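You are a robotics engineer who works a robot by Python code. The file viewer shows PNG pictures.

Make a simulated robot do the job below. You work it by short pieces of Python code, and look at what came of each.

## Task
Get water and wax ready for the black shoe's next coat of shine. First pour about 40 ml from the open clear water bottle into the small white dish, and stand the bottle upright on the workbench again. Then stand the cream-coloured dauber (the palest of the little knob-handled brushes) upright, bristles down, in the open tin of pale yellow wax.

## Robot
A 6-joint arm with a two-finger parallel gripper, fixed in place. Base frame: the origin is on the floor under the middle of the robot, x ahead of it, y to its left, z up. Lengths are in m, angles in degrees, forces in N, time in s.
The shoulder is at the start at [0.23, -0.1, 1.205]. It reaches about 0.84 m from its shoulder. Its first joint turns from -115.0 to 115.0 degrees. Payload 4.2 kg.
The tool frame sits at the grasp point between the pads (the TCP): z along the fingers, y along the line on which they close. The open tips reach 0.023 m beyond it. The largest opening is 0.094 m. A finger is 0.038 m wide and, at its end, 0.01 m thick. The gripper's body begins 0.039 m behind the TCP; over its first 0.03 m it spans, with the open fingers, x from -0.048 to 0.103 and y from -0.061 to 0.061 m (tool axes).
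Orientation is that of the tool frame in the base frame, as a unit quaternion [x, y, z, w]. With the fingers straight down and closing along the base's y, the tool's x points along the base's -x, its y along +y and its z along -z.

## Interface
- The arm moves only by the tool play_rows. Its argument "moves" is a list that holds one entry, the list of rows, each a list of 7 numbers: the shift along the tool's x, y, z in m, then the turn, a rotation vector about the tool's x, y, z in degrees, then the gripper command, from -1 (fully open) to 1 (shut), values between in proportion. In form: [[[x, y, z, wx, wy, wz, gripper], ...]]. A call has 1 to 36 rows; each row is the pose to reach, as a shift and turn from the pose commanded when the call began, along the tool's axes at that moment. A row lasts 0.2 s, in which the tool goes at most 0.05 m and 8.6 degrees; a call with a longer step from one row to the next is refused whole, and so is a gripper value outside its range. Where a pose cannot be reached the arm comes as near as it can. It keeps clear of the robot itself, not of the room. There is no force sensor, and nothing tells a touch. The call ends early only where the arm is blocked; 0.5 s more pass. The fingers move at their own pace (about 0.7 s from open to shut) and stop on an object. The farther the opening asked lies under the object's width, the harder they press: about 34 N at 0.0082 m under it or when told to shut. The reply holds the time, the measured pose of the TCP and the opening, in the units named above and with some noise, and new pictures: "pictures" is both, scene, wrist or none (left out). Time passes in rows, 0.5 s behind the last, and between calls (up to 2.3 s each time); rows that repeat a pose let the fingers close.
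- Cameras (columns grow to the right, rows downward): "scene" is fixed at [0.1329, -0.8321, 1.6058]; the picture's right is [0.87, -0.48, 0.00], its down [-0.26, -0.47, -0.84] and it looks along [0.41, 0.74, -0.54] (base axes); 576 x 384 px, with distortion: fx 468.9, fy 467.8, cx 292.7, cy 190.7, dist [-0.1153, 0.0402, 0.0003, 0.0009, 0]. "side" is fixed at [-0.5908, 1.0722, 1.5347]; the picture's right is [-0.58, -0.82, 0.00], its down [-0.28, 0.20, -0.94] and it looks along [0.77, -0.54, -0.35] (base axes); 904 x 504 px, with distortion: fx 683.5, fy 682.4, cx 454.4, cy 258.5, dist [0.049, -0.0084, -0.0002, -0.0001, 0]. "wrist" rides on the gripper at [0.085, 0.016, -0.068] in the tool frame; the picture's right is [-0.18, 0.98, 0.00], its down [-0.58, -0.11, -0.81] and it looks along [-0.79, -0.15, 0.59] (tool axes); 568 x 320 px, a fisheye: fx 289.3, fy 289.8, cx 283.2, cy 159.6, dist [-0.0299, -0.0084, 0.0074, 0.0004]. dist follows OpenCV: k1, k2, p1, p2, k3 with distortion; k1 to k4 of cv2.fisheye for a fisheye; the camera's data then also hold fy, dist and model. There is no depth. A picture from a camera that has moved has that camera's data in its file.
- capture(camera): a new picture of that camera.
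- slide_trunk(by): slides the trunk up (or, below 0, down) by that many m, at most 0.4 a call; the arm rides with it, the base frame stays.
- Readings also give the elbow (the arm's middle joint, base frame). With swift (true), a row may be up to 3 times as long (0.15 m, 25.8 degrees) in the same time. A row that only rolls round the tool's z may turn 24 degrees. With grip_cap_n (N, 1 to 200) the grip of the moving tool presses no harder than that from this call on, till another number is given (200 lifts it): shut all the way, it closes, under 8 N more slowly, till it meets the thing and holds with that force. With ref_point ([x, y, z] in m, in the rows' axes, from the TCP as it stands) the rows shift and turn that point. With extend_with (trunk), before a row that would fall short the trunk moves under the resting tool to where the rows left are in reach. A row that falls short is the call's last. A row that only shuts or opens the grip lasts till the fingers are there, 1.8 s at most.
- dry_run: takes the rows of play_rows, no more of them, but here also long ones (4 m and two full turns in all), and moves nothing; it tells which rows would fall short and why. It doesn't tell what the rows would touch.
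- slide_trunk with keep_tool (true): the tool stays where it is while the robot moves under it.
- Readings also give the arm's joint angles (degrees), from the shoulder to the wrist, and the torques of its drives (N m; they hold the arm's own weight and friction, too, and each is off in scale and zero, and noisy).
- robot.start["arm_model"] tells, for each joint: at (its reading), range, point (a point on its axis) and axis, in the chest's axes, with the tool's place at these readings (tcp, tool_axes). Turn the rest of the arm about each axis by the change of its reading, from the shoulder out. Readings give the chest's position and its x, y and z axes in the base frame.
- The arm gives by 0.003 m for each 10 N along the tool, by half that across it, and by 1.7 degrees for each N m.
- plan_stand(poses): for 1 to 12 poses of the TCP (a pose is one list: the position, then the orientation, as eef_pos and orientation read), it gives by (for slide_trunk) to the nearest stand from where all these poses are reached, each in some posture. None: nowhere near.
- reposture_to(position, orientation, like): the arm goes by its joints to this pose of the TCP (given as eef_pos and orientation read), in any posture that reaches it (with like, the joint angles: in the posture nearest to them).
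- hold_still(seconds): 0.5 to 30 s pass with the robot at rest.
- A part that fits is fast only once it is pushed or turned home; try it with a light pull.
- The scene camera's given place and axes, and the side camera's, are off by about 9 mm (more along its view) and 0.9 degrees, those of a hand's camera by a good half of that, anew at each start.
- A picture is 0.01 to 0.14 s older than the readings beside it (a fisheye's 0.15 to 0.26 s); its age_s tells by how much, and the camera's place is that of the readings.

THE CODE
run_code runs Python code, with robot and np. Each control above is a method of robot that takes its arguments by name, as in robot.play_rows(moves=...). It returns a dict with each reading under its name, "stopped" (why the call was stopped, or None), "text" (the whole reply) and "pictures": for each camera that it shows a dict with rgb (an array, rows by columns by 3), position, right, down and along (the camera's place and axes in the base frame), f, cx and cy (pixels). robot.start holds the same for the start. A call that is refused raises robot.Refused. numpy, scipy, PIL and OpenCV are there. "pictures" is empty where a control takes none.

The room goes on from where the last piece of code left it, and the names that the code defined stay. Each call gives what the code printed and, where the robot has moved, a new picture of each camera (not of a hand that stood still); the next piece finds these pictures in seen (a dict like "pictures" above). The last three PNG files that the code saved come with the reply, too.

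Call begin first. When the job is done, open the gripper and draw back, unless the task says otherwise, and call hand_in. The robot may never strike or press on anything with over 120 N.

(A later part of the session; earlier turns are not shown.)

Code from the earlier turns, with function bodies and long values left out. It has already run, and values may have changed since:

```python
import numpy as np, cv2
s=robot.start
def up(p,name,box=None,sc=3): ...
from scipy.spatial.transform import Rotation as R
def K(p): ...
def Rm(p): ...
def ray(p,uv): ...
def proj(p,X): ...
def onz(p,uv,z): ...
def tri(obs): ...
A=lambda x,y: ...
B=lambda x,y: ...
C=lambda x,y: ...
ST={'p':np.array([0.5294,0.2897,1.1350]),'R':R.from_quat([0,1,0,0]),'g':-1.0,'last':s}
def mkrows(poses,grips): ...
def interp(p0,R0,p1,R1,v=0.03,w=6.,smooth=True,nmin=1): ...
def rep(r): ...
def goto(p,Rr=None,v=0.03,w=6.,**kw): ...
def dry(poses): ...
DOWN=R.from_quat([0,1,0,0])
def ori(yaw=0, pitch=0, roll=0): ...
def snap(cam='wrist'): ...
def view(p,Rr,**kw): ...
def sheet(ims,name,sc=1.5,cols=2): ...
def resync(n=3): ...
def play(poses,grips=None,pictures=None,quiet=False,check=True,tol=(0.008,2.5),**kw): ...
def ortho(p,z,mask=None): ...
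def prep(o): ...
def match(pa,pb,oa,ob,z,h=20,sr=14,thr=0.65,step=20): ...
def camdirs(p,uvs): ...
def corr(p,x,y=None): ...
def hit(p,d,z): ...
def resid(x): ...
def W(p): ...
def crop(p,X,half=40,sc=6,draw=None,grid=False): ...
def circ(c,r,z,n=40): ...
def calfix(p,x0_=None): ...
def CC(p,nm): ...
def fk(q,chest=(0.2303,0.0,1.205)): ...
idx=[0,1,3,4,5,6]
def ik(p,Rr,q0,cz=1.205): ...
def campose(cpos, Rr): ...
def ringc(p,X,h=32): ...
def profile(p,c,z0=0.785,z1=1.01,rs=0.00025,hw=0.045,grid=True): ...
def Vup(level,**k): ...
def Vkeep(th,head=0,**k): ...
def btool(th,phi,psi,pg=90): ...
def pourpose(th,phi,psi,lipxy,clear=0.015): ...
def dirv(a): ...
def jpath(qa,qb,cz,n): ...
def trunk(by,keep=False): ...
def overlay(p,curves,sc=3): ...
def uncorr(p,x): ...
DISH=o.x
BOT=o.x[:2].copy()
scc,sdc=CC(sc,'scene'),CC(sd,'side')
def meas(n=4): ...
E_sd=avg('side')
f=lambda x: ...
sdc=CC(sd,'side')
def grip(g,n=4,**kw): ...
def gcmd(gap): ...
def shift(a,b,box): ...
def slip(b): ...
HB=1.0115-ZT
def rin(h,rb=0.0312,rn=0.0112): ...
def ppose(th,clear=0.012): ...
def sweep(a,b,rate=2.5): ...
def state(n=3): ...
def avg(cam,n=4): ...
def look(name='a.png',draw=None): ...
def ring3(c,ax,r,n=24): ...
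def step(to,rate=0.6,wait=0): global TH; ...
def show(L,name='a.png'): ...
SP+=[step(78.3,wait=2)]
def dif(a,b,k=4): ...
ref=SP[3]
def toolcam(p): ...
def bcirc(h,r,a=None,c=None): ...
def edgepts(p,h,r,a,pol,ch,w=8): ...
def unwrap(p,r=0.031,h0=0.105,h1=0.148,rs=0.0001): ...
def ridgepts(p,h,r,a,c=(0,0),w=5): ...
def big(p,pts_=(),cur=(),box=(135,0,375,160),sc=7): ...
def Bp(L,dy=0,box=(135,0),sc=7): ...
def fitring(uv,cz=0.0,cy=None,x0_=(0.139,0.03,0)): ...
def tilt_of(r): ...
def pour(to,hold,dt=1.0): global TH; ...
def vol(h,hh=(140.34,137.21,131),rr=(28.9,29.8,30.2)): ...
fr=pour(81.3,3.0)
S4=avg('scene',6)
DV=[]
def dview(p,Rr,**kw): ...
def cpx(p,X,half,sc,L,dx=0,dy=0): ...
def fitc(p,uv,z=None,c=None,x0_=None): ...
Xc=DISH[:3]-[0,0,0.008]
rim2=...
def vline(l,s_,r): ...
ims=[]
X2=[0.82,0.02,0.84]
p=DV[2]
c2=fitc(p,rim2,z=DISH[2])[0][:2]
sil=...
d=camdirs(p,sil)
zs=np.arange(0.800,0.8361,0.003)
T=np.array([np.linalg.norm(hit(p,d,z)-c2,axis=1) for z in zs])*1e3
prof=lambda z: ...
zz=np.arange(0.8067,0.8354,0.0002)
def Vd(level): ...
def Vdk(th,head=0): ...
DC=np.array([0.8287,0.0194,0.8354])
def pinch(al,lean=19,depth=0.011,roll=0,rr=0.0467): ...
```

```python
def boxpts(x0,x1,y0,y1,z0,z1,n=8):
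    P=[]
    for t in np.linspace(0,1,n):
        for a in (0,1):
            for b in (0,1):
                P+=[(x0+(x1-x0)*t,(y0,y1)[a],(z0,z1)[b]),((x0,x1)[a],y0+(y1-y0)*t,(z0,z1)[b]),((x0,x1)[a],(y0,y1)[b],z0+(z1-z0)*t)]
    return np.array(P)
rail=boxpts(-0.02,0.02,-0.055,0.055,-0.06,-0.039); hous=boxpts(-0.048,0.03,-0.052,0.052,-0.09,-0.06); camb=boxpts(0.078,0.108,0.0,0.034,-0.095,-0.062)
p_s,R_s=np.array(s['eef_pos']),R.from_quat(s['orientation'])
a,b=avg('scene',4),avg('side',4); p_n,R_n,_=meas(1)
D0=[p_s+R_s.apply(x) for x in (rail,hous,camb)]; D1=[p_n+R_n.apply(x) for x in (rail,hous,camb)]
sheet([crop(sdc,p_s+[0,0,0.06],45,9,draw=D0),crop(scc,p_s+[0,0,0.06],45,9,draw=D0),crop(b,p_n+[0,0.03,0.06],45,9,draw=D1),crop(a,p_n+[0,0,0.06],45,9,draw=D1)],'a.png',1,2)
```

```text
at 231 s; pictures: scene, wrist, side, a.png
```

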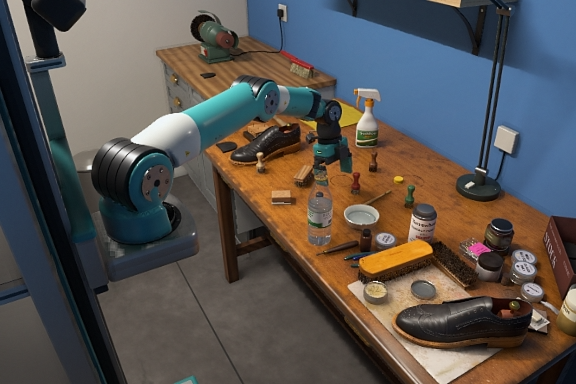

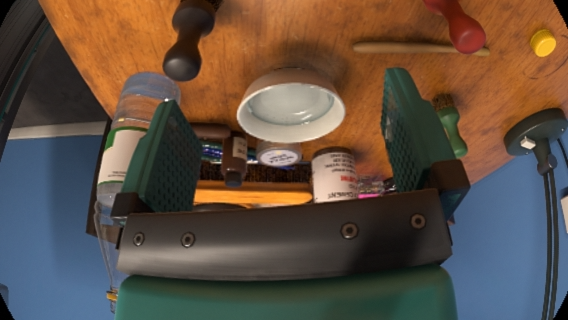

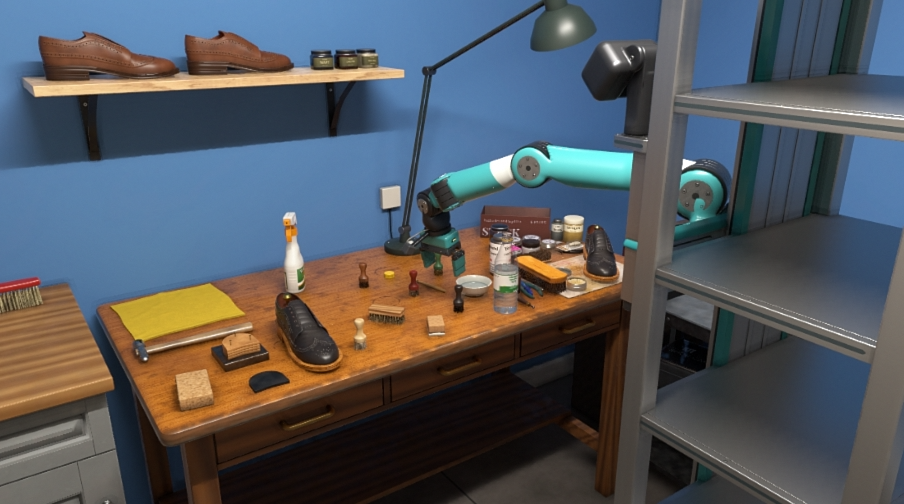

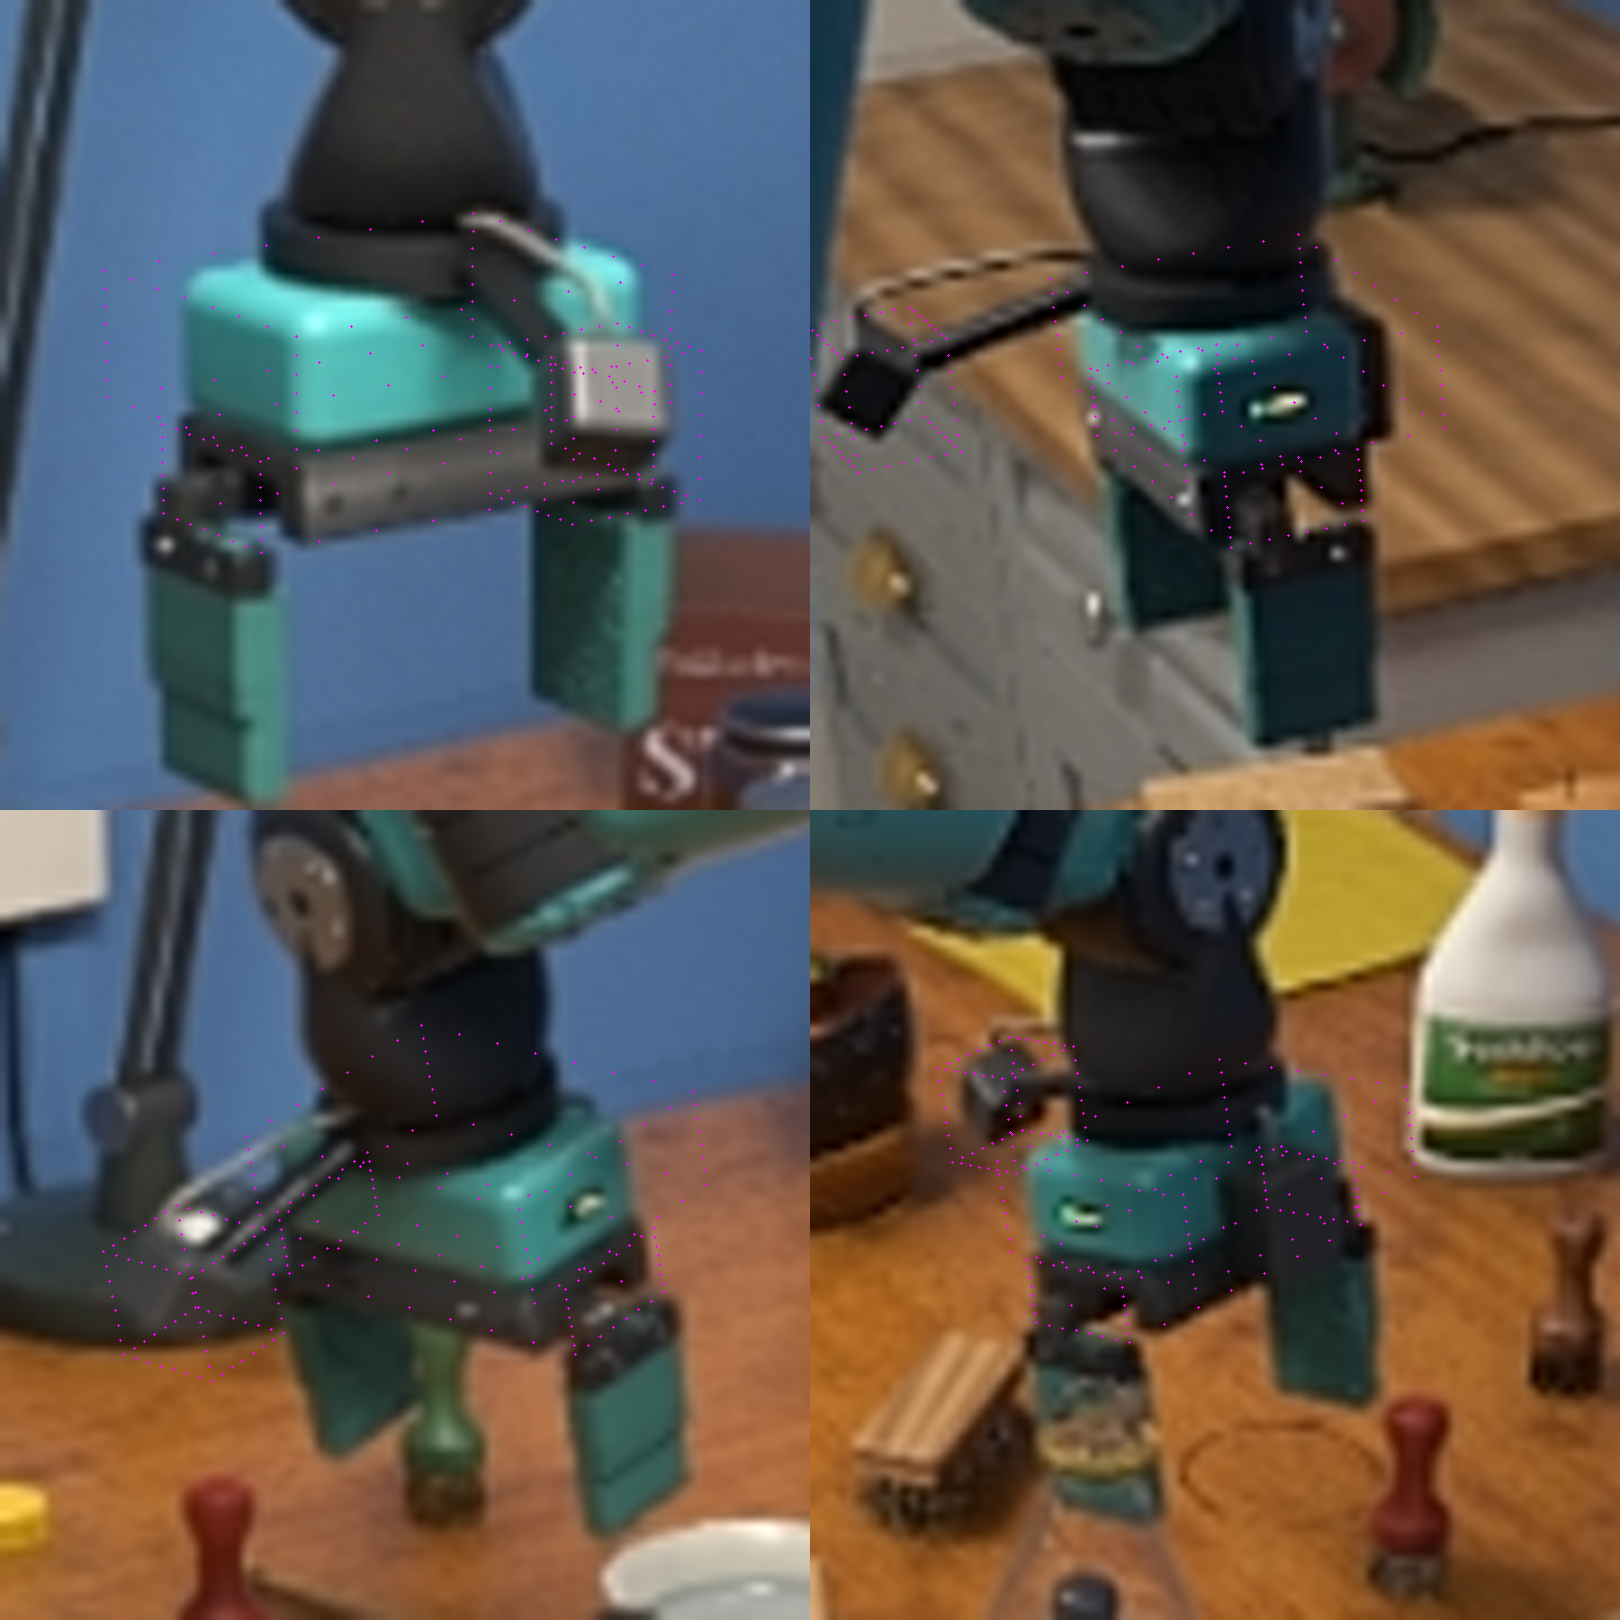

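```python
AL=100; PP,PRr=pinch(AL)
bodyp=np.vstack([boxpts(-0.033,0.028,-0.054,0.054,-0.09,-0.039,20),boxpts(0.078,0.106,0.002,0.032,-0.095,-0.064,10),boxpts(0.03,0.09,0.0,0.026,-0.10,-0.08,10)])
def cyl_clear(P,c,r,top): 
    dr=np.maximum(np.linalg.norm(P[:,:2]-c,axis=1)-r,0); dz=np.maximum(P[:,2]-top,0); return np.hypot(dr,dz).min().round(4)
for up_ in (0,0.02,0.05):
    P=PP-PRr.apply([0,0,up_])+PRr.apply(bodyp)
    print(cyl_clear(P,[0.749,0.128],0.011,0.878),cyl_clear(P,BOT,0.032,1.012),cyl_clear(P,[0.913,0.165],0.012,0.878))
dc_t=PRr.inv().apply(DC-PP); dn_t=PRr.inv().apply([0,0,1.]); print(dc_t,dn_t)
BETA=AL+105
def dpose(th,lip,Rlev=None,beta=None):
    Rlev=PRr if Rlev is None else Rlev; b=dirv(BETA if beta is None else beta)
    Rt=R.from_rotvec(np.cross([0,0,1.],b)*np.radians(th)); Rr=Rt*Rlev
    return np.array(lip)-Rt.apply(0.050*b)-Rr.apply(dc_t),Rr
MOUTH=np.r_[BOT,1.0115]
for cz in (1.12,):
    q=[-25,80,0,42,36,58,-15]
    for pp,rr in [(PP-PRr.apply([0,0,0.05]),PRr),(PP-PRr.apply([0,0,0.02]),PRr),(PP+[0,0,0.03],PRr),(PP,PRr),(PP+[0,0,0.1],PRr),(PP+[-0.02,0,0.15],PRr),(PP+[-0.02,0,0.24],PRr),dpose(0,MOUTH+[0,0,0.06]),dpose(14,MOUTH+[0,0,0.04]),dpose(25,MOUTH+[0,0,0.013])]:
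        q,e=ik(pp,rr,q,cz); print(pp,np.round(q[idx]),round(e,4))
```

```text
0.0207 0.0261 0.0639
0.0218 0.0316 0.0641
0.0417 0.0403 0.0725
[-0.     -0.0442  0.0272] [ 0.     -0.3256 -0.9455]
[0.8171 0.0853 0.894 ] [-27.  77.  41.  41.  62. -19.] 0.0
[0.8188 0.0757 0.8657] [-26.  79.  42.  38.  59. -16.] 0.0
[0.8199 0.0692 0.8767] [-26.  77.  44.  37.  59. -17.] 0.0
[0.8199 0.0692 0.8467] [-25.  81.  42.  36.  58. -15.] 0.0
[0.8199 0.0692 0.9467] [-26.  71.  43.  46.  64. -26.] 0.0
[0.7999 0.0692 0.9967] [-27.  62.  54.  44.  64. -23.] 0.0
[0.7999 0.0692 1.0867] [-28.  58.  44.  65.  70. -45.] 0.0366
[0.7257 0.0906 1.0828] [-34.  69.  21. 115.  71. -91.] 0.0
[0.7215 0.0886 1.0778] [ -33.   82.  -19.  135.   62. -114.] 0.0
[0.716  0.0861 1.0614] [ -34.   92.  -43.  137.   58. -117.] 0.0
at 231 s; pictures: none, as the robot has not moved
```

```python
q=[-25,80,0,42,36,58,-15]
for pp,rr in [(PP+[0,0,0.24],PRr),dpose(0,MOUTH+[0,0,0.06]),dpose(14,MOUTH+[0,0,0.04]),dpose(25,MOUTH+[0,0,0.013])]:
    q,e=ik(pp,rr,q,1.33); print(pp,np.round(q[idx]),round(e,4))
goto([0.80,0.12,1.02],ori(-60,5))
goto([0.80,0.10,1.08],ori(0,0))
goto([0.81,0.085,1.03],PRr)
grip(gcmd(0.024),3)
trunk(-0.085)
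```

```text
[0.8199 0.0692 1.0867] [-26.  77.  44.  37.  59. -17.] 0.0
[0.7257 0.0906 1.0828] [-30.  62.  79.  25.  43.   4.] 0.0
[0.7215 0.0886 1.0778] [-30.  57.  93.  21.  22.  13.] 0.0
[0.716  0.0861 1.0614] [-31.  57. 101.  20.   4.  20.] 0.0
t 232.3 pos [0.7995, 0.1209, 1.0233] err mm [-0.5  0.9  3.3] deg [-0.18  0.21  0.19] gap 0.0943 q [-23.9, 62.8, 0.0, 59.3, 9.4, 57.2, 75.8] elbow [0.5301, 0.0325, 1.3301]
t 235.8 pos [0.8007, 0.1009, 1.0805] err mm [0.7 0.9 0.5] deg [0.11 0.11 0.  ] gap 0.0943 q [-19.3, 56.5, 0.0, 60.6, -0.3, 63.0, 19.6] elbow [0.5243, 0.0002, 1.3668]
t 237.4 pos [0.8085, 0.0849, 1.0311] err mm [-1.5 -0.1  1.1] deg [ 0.06  0.01 -0.23] gap 0.0943 q [-28.0, 69.5, 0.0, 46.5, 43.8, 63.5, -21.5] elbow [0.527, 0.06, 1.2942]
t 240.9 pos [0.809, 0.0863, 1.029] err mm [-1.   1.3 -1. ] deg [ 0.04  0.14 -0.14] gap 0.0238 q [-28.0, 69.9, 0.0, 45.8, 44.2, 63.7, -22.1] elbow [0.5315, 0.0623, 1.2913]
t 242.6 pos [0.809, 0.0871, 0.9468] err mm [-1.   2.1  1.8] deg [ 0.05  0.03 -0.12] gap 0.0238 q [-27.9, 69.9, 0.0, 46.2, 43.7, 63.5, -21.5] elbow [0.5314, 0.0604, 1.2088]
None [0.2303, -0.0001, 1.1218] [-0.715, 0.275]
at 243 s; pictures: scene, wrist, side
```

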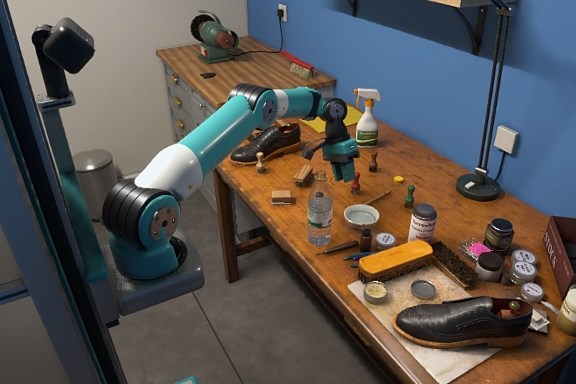

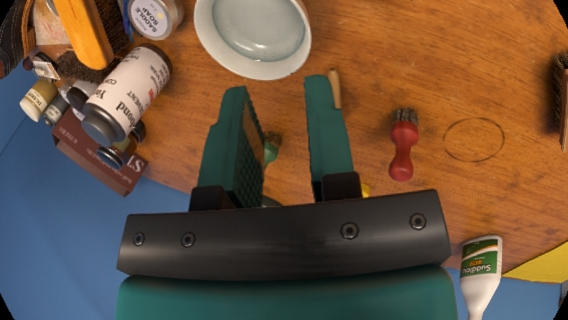

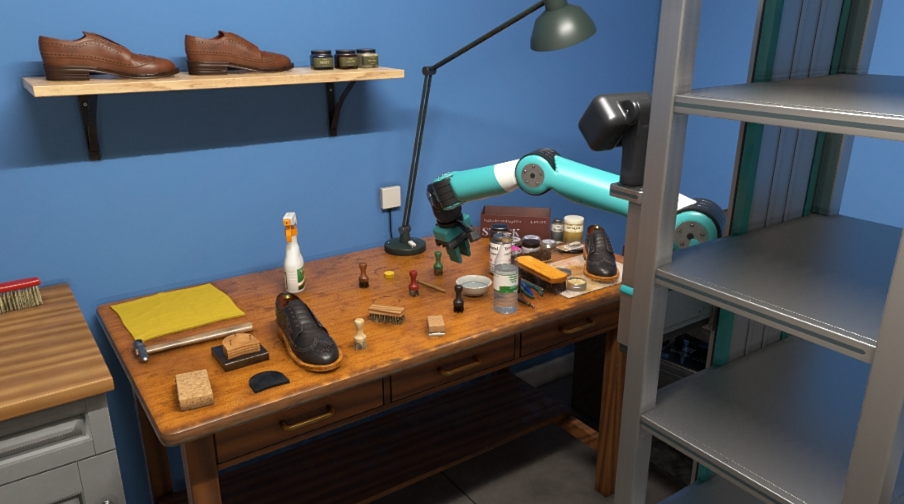

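```python
ST['p']=ST['p']+[-0.0005,0.0012,0.001]
goto(PP-PRr.apply([0,0,0.025]),PRr,v=0.012)
p_,R_,_=meas(2); v=avg('wrist',3)
g=ST['last']['finger_gap']/2
def fing(g): return [np.array([[x,y,0.023] for x in np.linspace(-0.019,0.019,20)]+[[0.019,y,z] for z in np.linspace(-0.03,0.023,20)]) for y in (-g,g,-g-0.01,g+0.01)]
rimT=R_.inv().apply(circ(DC,0.0501,DC[2],120)-p_)
sheet([overlay(toolcam(v),fing(g)+[rimT])],'a.png',1,1)
```

```text
t 245.0 pos [0.817, 0.0774, 0.87] err mm [-1.5  0.1 -0.4] deg [ 0.04  0.14 -0.14] gap 0.0238 q [-26.3, 78.5, 0.0, 42.3, 37.8, 59.4, -16.4] elbow [0.5442, 0.0563, 1.1576]
at 246 s; pictures: scene, wrist, side, a.png
```

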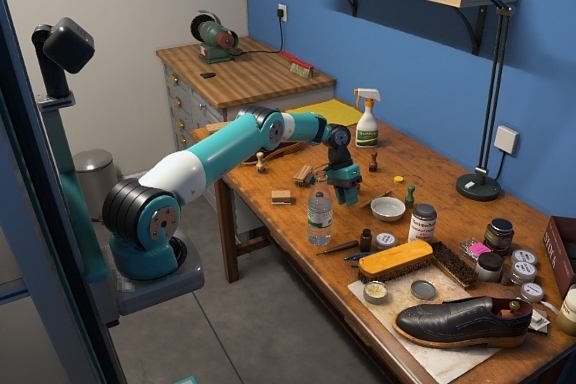

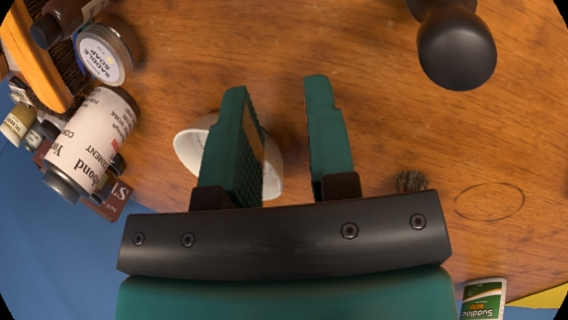

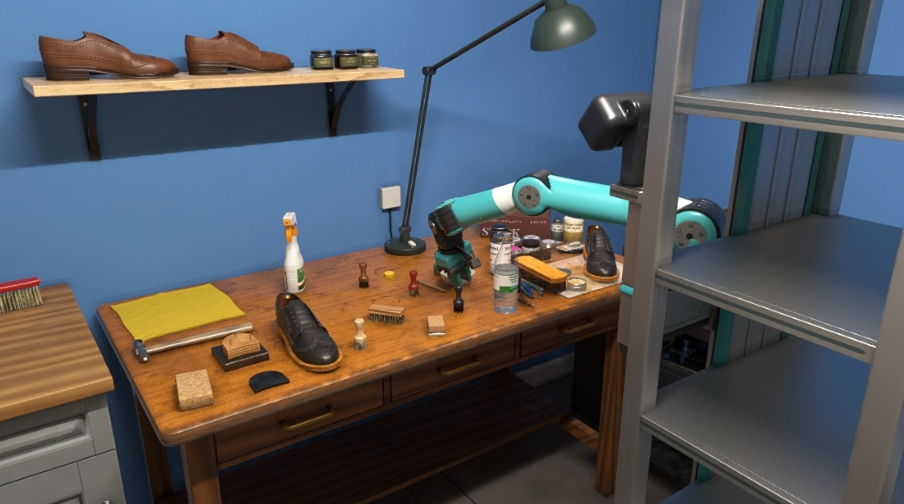

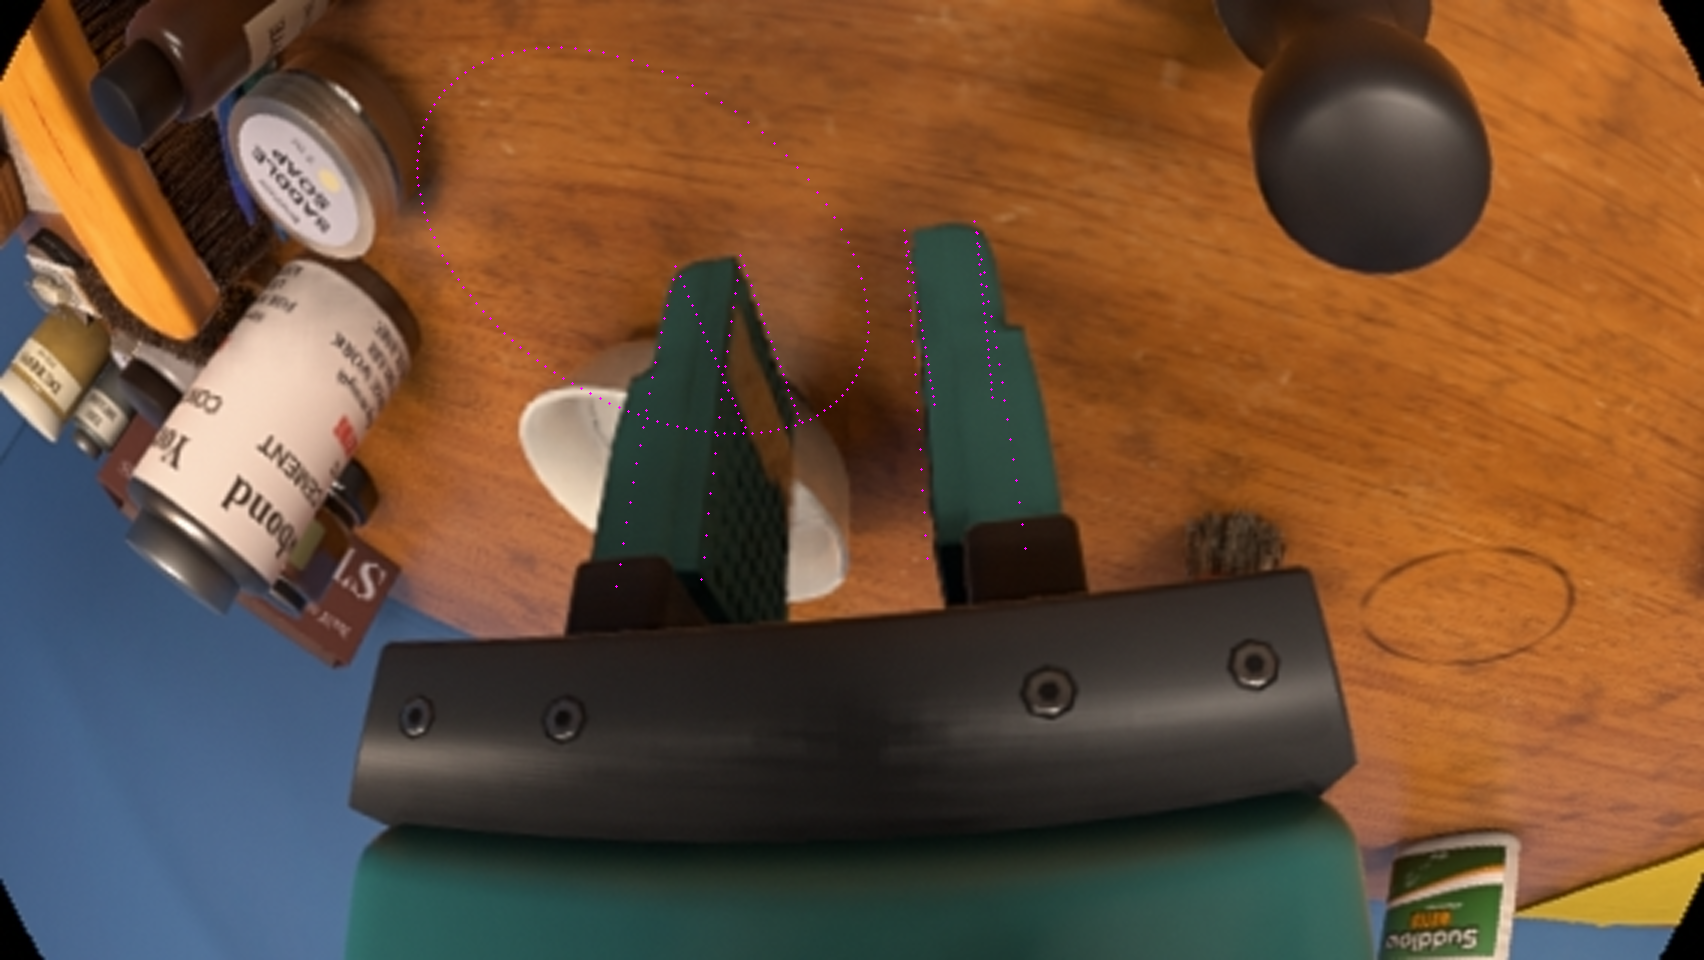

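```python
a,b=avg('scene',6),avg('side',6)
sheet([crop(S4,[0.86,0.02,0.83],55,8),crop(a,[0.86,0.02,0.83],55,8),crop(E_sd,[0.86,0.02,0.83],55,8),crop(b,[0.86,0.02,0.83],55,8)],'a.png',1,2)
print(ST['last']['text'])
```

```text
clock: 246.1
eef_pos: [0.817, 0.0775, 0.8703]
orientation: [-0.085, 0.983, -0.164, 0.013]
finger_gap: 0.0238
joint angles: [-26.3, 78.4, 0.0, 42.3, 37.8, 59.4, -16.4]
joint torques: [-1.37, -22.38, 1.67, -9.32, 0.94, 0.1, -0.05]
elbow: [0.5442, 0.0563, 1.1576]
trunk travel left (down, up): [-0.715, 0.275]
chest position: [0.2302, -0.0001, 1.1219]
chest axes: [[1.0, 0.0, -0.0001], [0.0, 1.0, 0.0], [0.0001, 0.0, 1.0]]
at 248 s; pictures: a.png
```

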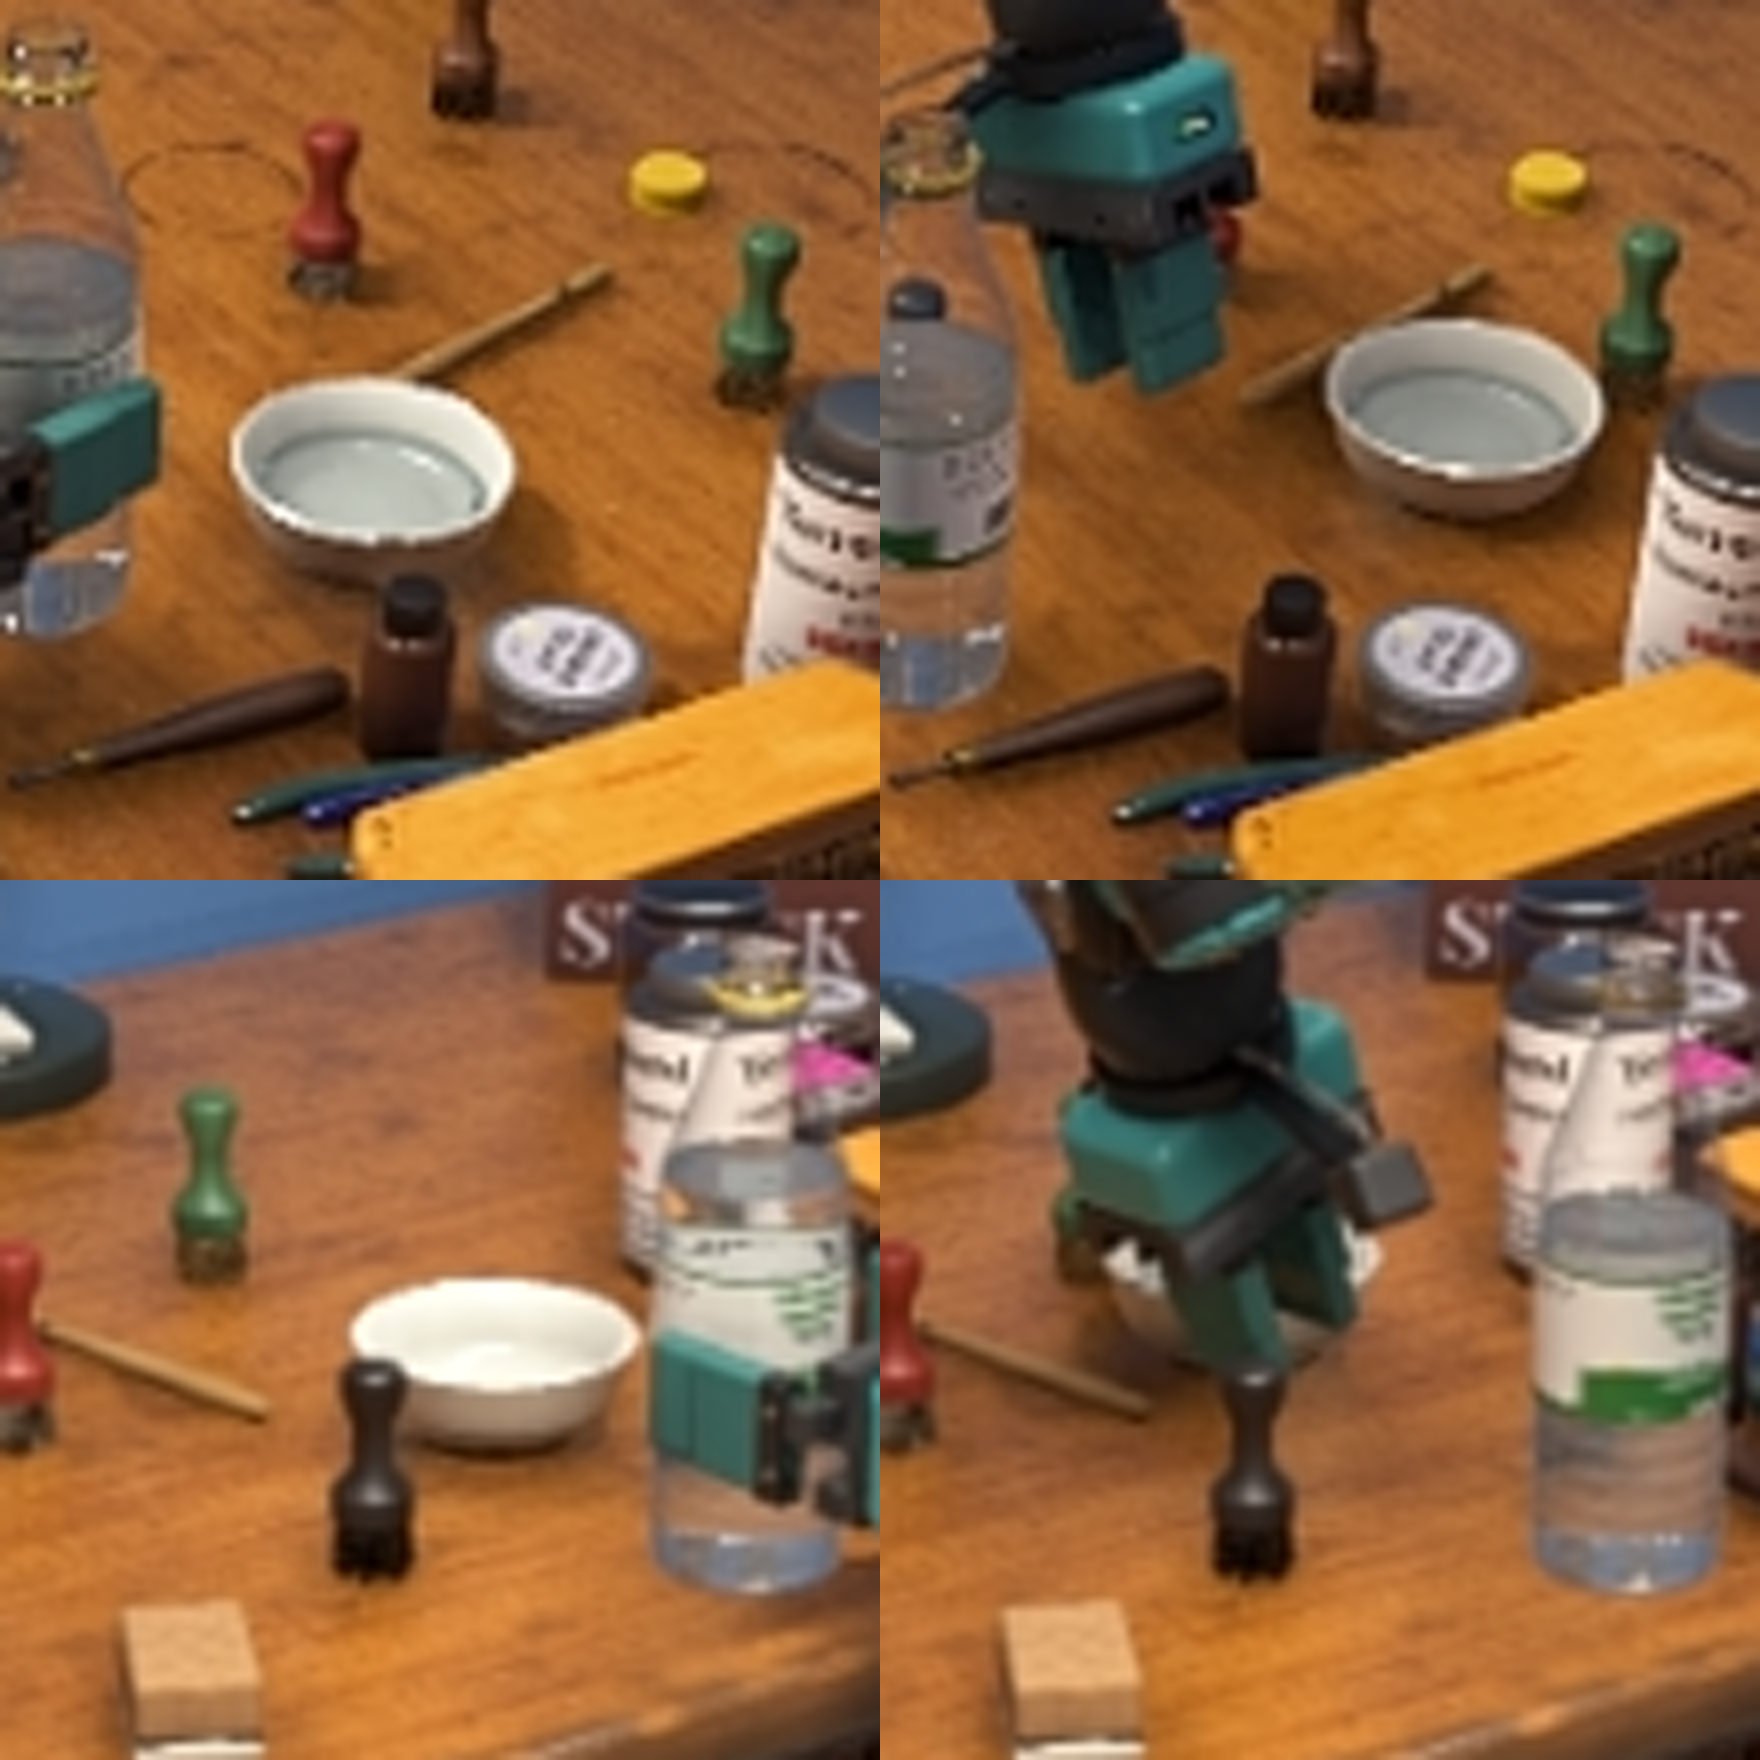

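```python
rimS=cpx(a,[0.86,0.02,0.83],55,8,[(1327,385),(1360,340),(1460,318),(1560,345),(1605,405),(1570,460),(1470,480),(1370,450)],880)
xs,e=fitc(a,rimS,z=DC[2]); print(xs,e)
goto([0.81,0.085,0.95],PRr,v=0.02)
grip(-1,3)
trunk(0.085)
goto([0.82,0.05,1.08],ori(0,0))
v=dview([0.83,0.02,1.0],ori(0,0))
sheet([overlay(v,[circ(xs,0.0501,DC[2],60)])],'a.png',1,1)
```

```text
[0.9195 0.0117 0.8354 0.0514] 1.11
t 249.3 pos [0.8101, 0.0852, 0.9505] err mm [0.1 0.2 0.5] deg [ 0.05  0.03 -0.12] gap 0.0238 q [-28.0, 69.8, 0.0, 45.5, 44.6, 64.0, -22.6] elbow [0.5316, 0.0596, 1.2078]
t 250.4 pos [0.81, 0.0851, 0.9502] err mm [0.  0.1 0.2] deg [ 0.04  0.14 -0.14] gap 0.0936 q [-28.0, 69.8, 0.0, 45.5, 44.6, 64.0, -22.6] elbow [0.5316, 0.0596, 1.2078]
t 251.9 pos [0.8099, 0.0844, 1.0345] err mm [-0.1 -0.6 -0.5] deg [ 0.04  0.14 -0.14] gap 0.0936 q [-27.9, 70.0, 0.0, 45.3, 44.7, 64.0, -22.7] elbow [0.5318, 0.0619, 1.2914]
None [0.2298, -0.0008, 1.2059] [-0.8, 0.19]
t 253.5 pos [0.8192, 0.0505, 1.0808] err mm [-0.8  0.5  0.8] deg [-0.    0.    0.11] gap 0.0936 q [-14.2, 57.4, 0.0, 59.3, -0.1, 63.3, 14.2] elbow [0.5361, -0.0252, 1.3641]
t 255.0 pos [0.8297, 0.0194, 1.0015] err mm [-0.3 -0.6  1.5] deg [0.   0.11 0.11] gap 0.0936 q [-11.3, 65.5, 0.0, 58.0, -0.1, 56.5, 11.3] elbow [0.5578, -0.0365, 1.3212]
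at 255 s; pictures: scene, wrist, side, a.png
```

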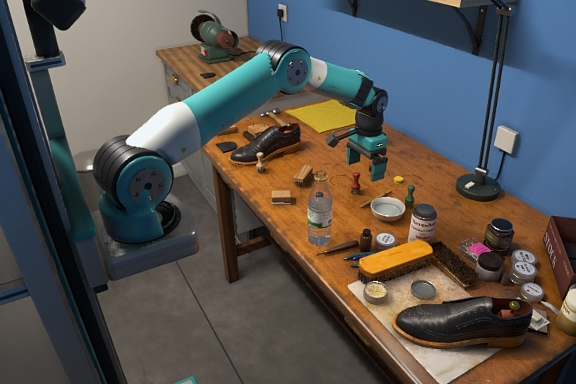

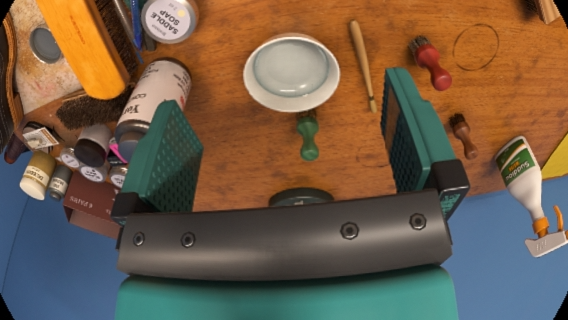

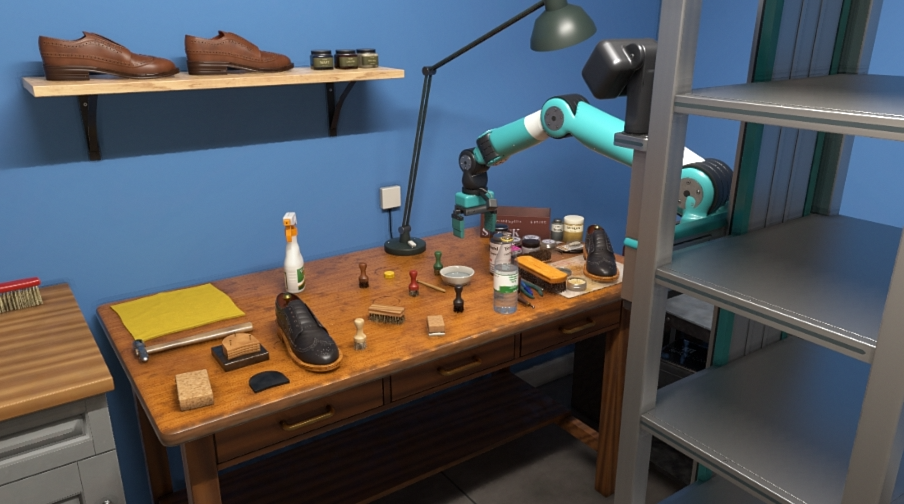

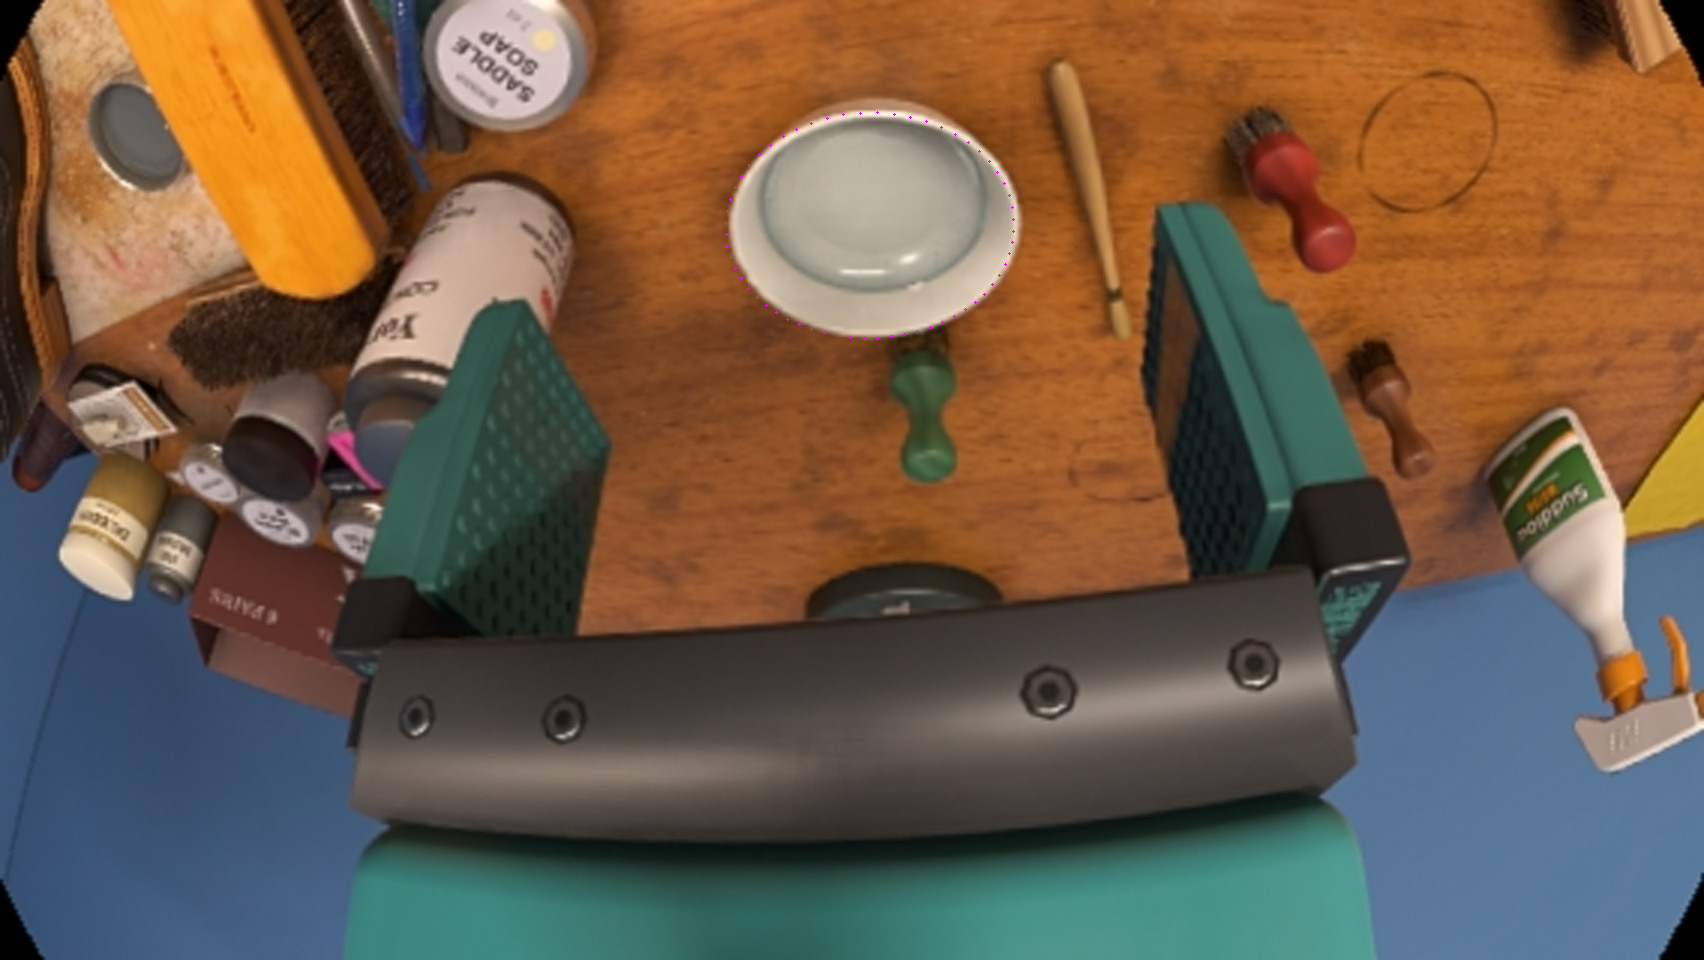

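```python
C3=lambda L:np.array([((x+.5)/3-.5,(y+.5)/3-.5) for x,y in L])
def rimauto(p,c,z,r=0.0501,w=5,amin=0,amax=360,n=72):
    ch=p['f32'][...,2]-0.5*p['f32'][...,0]
    g=cv2.GaussianBlur(ch.astype(np.float32),(0,0),0.6); a_=np.radians(np.linspace(amin,amax,n))
    P=np.stack([np.cos(a_),np.sin(a_),0*a_],1); u0=proj(p,np.r_[c[:2],z]+r*P); u1=proj(p,np.r_[c[:2],z]+(r+0.001)*P)
    nn=u1-u0; nn/=np.linalg.norm(nn,axis=1)[:,None]; ss=np.arange(-w,w,0.1); S=u0[:,None]+ss[None,:,None]*nn[:,None]
    val=cv2.remap(g,S[...,0].astype(np.float32),S[...,1].astype(np.float32),cv2.INTER_CUBIC); d=val[:,:-10]-val[:,10:]
    return S[np.arange(len(S)),d.argmax(1)+5]
x,e=fitc(v,rimauto(v,xs,DC[2]),z=DC[2]); print('rim',x,e)
wat=C3([(762,200),(780,255),(825,283),(875,293),(935,280),(975,245),(988,198),(965,150),(790,148)])
print('water',*fitc(v,wat,c=x[:2]))
DC0=DC.copy(); DC=np.r_[x[:2],DC[2]]; print('shift',DC-DC0)
def seg(a,b,n=15): return a+(b-a)*np.linspace(0,1,n)[:,None]
def armclear(q,cz):
    p,r,J=fk(q,(0.2303,0,cz)); P=np.vstack([seg(J[3],J[4]),seg(J[4],J[5]),seg(J[5],J[6])])
    return min(cyl_clear(P,BOT,0.016,1.012),cyl_clear(P,BOT,0.032,0.96))
CAN=tri([(scc,A(900,482)),(sdc,B(855,280))]); print('can',CAN)
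for cz in (1.30,1.25,1.205,1.12):
    for al in (135,145,155,165,180,200):
        pp,rr=pinch(al); q,e=ik(pp,rr,[-15,70,0,50,10,40,al-90-15 if 0 else -(al-90)],cz); P=pp+rr.apply(bodyp)
        print(cz,al,np.round(q[idx]),round(e,3),'arm axis-bottle',armclear(q,cz),'body: bottle',cyl_clear(P,BOT,0.032,1.012),'can',cyl_clear(P,CAN[0][:2],0.033,0.93),'red',cyl_clear(P,[0.913,0.165],0.012,0.878))
```

```text
rim [0.9188 0.0136 0.8354 0.0502] 0.18
water [0.9188 0.0136 0.8215 0.0403] 0.44
shift [ 0.0901 -0.0058  0.    ]
can (array([ 0.9082, -0.1396,  0.9174]), [0.0022, 0.0022])
1.3 135 [-19. 108.  14.  20.  41. -42.] 0.117 arm axis-bottle 0.072 body: bottle 0.0436 can 0.1102 red 0.0579
1.3 145 [-18. 109.  14.  18.  41. -51.] 0.077 arm axis-bottle 0.0664 body: bottle 0.0504 can 0.1052 red 0.0757
1.3 155 [-17. 109.  14.  16.  40. -60.] 0.04 arm axis-bottle 0.0613 body: bottle 0.0668 can 0.1006 red 0.0898
1.3 165 [-15. 109.  13.  12.  40. -69.] 0.009 arm axis-bottle 0.0575 body: bottle 0.0639 can 0.0791 red 0.1003
1.3 180 [-12. 102.  29.   4.  30. -81.] 0.0 arm axis-bottle 0.0714 body: bottle 0.0667 can 0.0455 red 0.109
1.3 200 [  -7.  102.   29.   -5.   30. -100.] 0.0 arm axis-bottle 0.0896 body: bottle 0.0653 can 0.0031 red 0.116
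1.25 135 [-20. 104.  15.  24.  47. -45.] 0.067 arm axis-bottle 0.0685 body: bottle 0.0436 can 0.1102 red 0.0579
1.25 145 [-19. 104.  15.  22.  46. -54.] 0.025 arm axis-bottle 0.0632 body: bottle 0.0504 can 0.1052 red 0.0757
1.25 155 [-17.  98.  28.  16.  39. -60.] 0.0 arm axis-bottle 0.0706 body: bottle 0.0668 can 0.1006 red 0.0898
1.25 165 [-15.  93.  39.  11.  31. -67.] 0.0 arm axis-bottle 0.0739 body: bottle 0.0639 can 0.0791 red 0.1003
1.25 180 [-12.  90.  46.   4.  25. -81.] 0.0 arm axis-bottle 0.0778 body: bottle 0.0667 can 0.0455 red 0.109
1.25 200 [  -7.   90.   45.   -5.   26. -100.] 0.0 arm axis-bottle 0.0958 body: bottle 0.0653 can 0.0031 red 0.116
1.205 135 [-20.  99.  16.  27.  51. -48.] 0.033 arm axis-bottle 0.0651 body: bottle 0.0436 can 0.1102 red 0.0579
1.205 145 [-19.  94.  28.  22.  45. -53.] 0.0 arm axis-bottle 0.0722 body: bottle 0.0504 can 0.1052 red 0.0757
1.205 155 [-17.  88.  42.  15.  35. -59.] 0.0 arm axis-bottle 0.0769 body: bottle 0.0668 can 0.1006 red 0.0898
1.205 165 [-15.  85.  49.  11.  29. -67.] 0.0 arm axis-bottle 0.0761 body: bottle 0.0639 can 0.0791 red 0.1003
1.205 180 [-12.  83.  54.   4.  25. -81.] 0.0 arm axis-bottle 0.0785 body: bottle 0.0667 can 0.0455 red 0.109
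1.205 200 [  -7.   83.   54.   -5.   25. -100.] 0.0 arm axis-bottle 0.0966 body: bottle 0.0653 can 0.0031 red 0.116
1.12 135 [-21.  87.  28.  30.  54. -51.] 0.0 arm axis-bottle 0.0657 body: bottle 0.0436 can 0.1102 red 0.0579
1.12 145 [-19.  79.  45.  21.  43. -52.] 0.0 arm axis-bottle 0.0754 body: bottle 0.0504 can 0.1052 red 0.0757
1.12 155 [-17.  75.  53.  16.  36. -59.] 0.0 arm axis-bottle 0.0746 body: bottle 0.0668 can 0.1006 red 0.0898
1.12 165 [-15.  73.  59.  11.  32. -67.] 0.0 arm axis-bottle 0.0726 body: bottle 0.0639 can 0.0791 red 0.1003
1.12 180 [-12.  71.  63.   4.  28. -81.] 0.0 arm axis-bottle 0.075 body: bottle 0.0667 can 0.0455 red 0.109
1.12 200 [  -7.   71.   63.   -5.   28. -100.] 0.0 arm axis-bottle 0.0929 body: bottle 0.0653 can 0.0031 red 0.116
at 255 s; pictures: none, as the robot has not moved
```

```python
AL=182; BETA=AL+105; PP,PRr=pinch(AL)
dc_t=PRr.inv().apply(DC-PP); dn_t=PRr.inv().apply([0,0,1.])
q=[-12,83,0,54,4,25,-81]
for pp,rr,cz in [(PP+[-0.03,0,0.16],PRr,1.205),(PP-PRr.apply([0,0,0.06]),PRr,1.205),(PP,PRr,1.205),(PP+[0,0,0.06],PRr,1.205),dpose(0,MOUTH+[0,0,0.06])+(1.385,),dpose(14,MOUTH+[0,0,0.04])+(1.385,),dpose(25,MOUTH+[0,0,0.013])+(1.385,)]:
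    q,e=ik(pp,rr,q,cz); print(pp,np.round(q[idx]),round(e,4),armclear(q,cz))
goto([0.83,0.02,1.06],ori(0,0))
goto([0.835,0.01,1.05],PRr)
grip(gcmd(0.024),3)
goto(PP-PRr.apply([0,0,0.06]),PRr,v=0.02)
def rimcheck(name='a.png'):
    p_,R_,_=meas(2); v=avg('wrist',3); g=ST['last']['finger_gap']/2
    sheet([overlay(toolcam(v),fing(g)+[R_.inv().apply(circ(DC,0.0501,DC[2],120)-p_)])],name,1,1); return v,p_,R_
v,p_,R_=rimcheck()
```

```text
[0.8382 0.0119 1.0067] [-12.  57.  77.   4.  27. -82.] 0.0 0.1375
[0.8487 0.0112 0.9035] [-11.  71.  68.   3.  22. -82.] 0.0 0.1008
[0.8682 0.0119 0.8467] [-11.  82.  54.   3.  24. -83.] 0.0 0.0794
[0.8682 0.0119 0.9067] [-11.  74.  61.   3.  26. -83.] 0.0 0.1191
[0.624  0.0657 1.0828] [-28.  55. 119.   8. -12. -64.] 0.0 0.1958
[0.6254 0.0613 1.0778] [-17.  56. 120.  -9. -14. -73.] 0.0 0.1831
[0.6271 0.0554 1.0614] [ -9.  61. 117. -22. -14. -82.] 0.0 0.1603
t 256.7 pos [0.8294, 0.0212, 1.0616] err mm [-0.6  1.2  1.6] deg [0.   0.   0.11] gap 0.0936 q [-11.4, 59.9, 0.0, 58.0, 0.0, 62.1, 11.3] elbow [0.5451, -0.0372, 1.3513]
t 261.7 pos [0.8334, 0.0105, 1.0496] err mm [-1.6  0.5 -0.4] deg [ 0.17  0.12 -0.08] gap 0.0936 q [-11.5, 52.2, 0.0, 78.7, 3.3, 30.3, -82.4] elbow [0.5235, -0.0404, 1.3926]
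t 265.0 pos [0.8339, 0.0104, 1.0492] err mm [-1.1  0.4 -0.8] deg [ 0.01  0.28 -0.11] gap 0.0236 q [-11.6, 52.4, 0.0, 78.3, 3.6, 30.9, -82.6] elbow [0.5225, -0.0379, 1.3911]
t 267.7 pos [0.8471, 0.0102, 0.9025] err mm [-1.6 -1.  -1. ] deg [ 0.01  0.28 -0.11] gap 0.0236 q [-11.4, 71.4, 0.0, 68.3, 3.2, 21.8, -82.2] elbow [0.568, -0.0331, 1.2813]
at 269 s; pictures: scene, wrist, side, a.png
```

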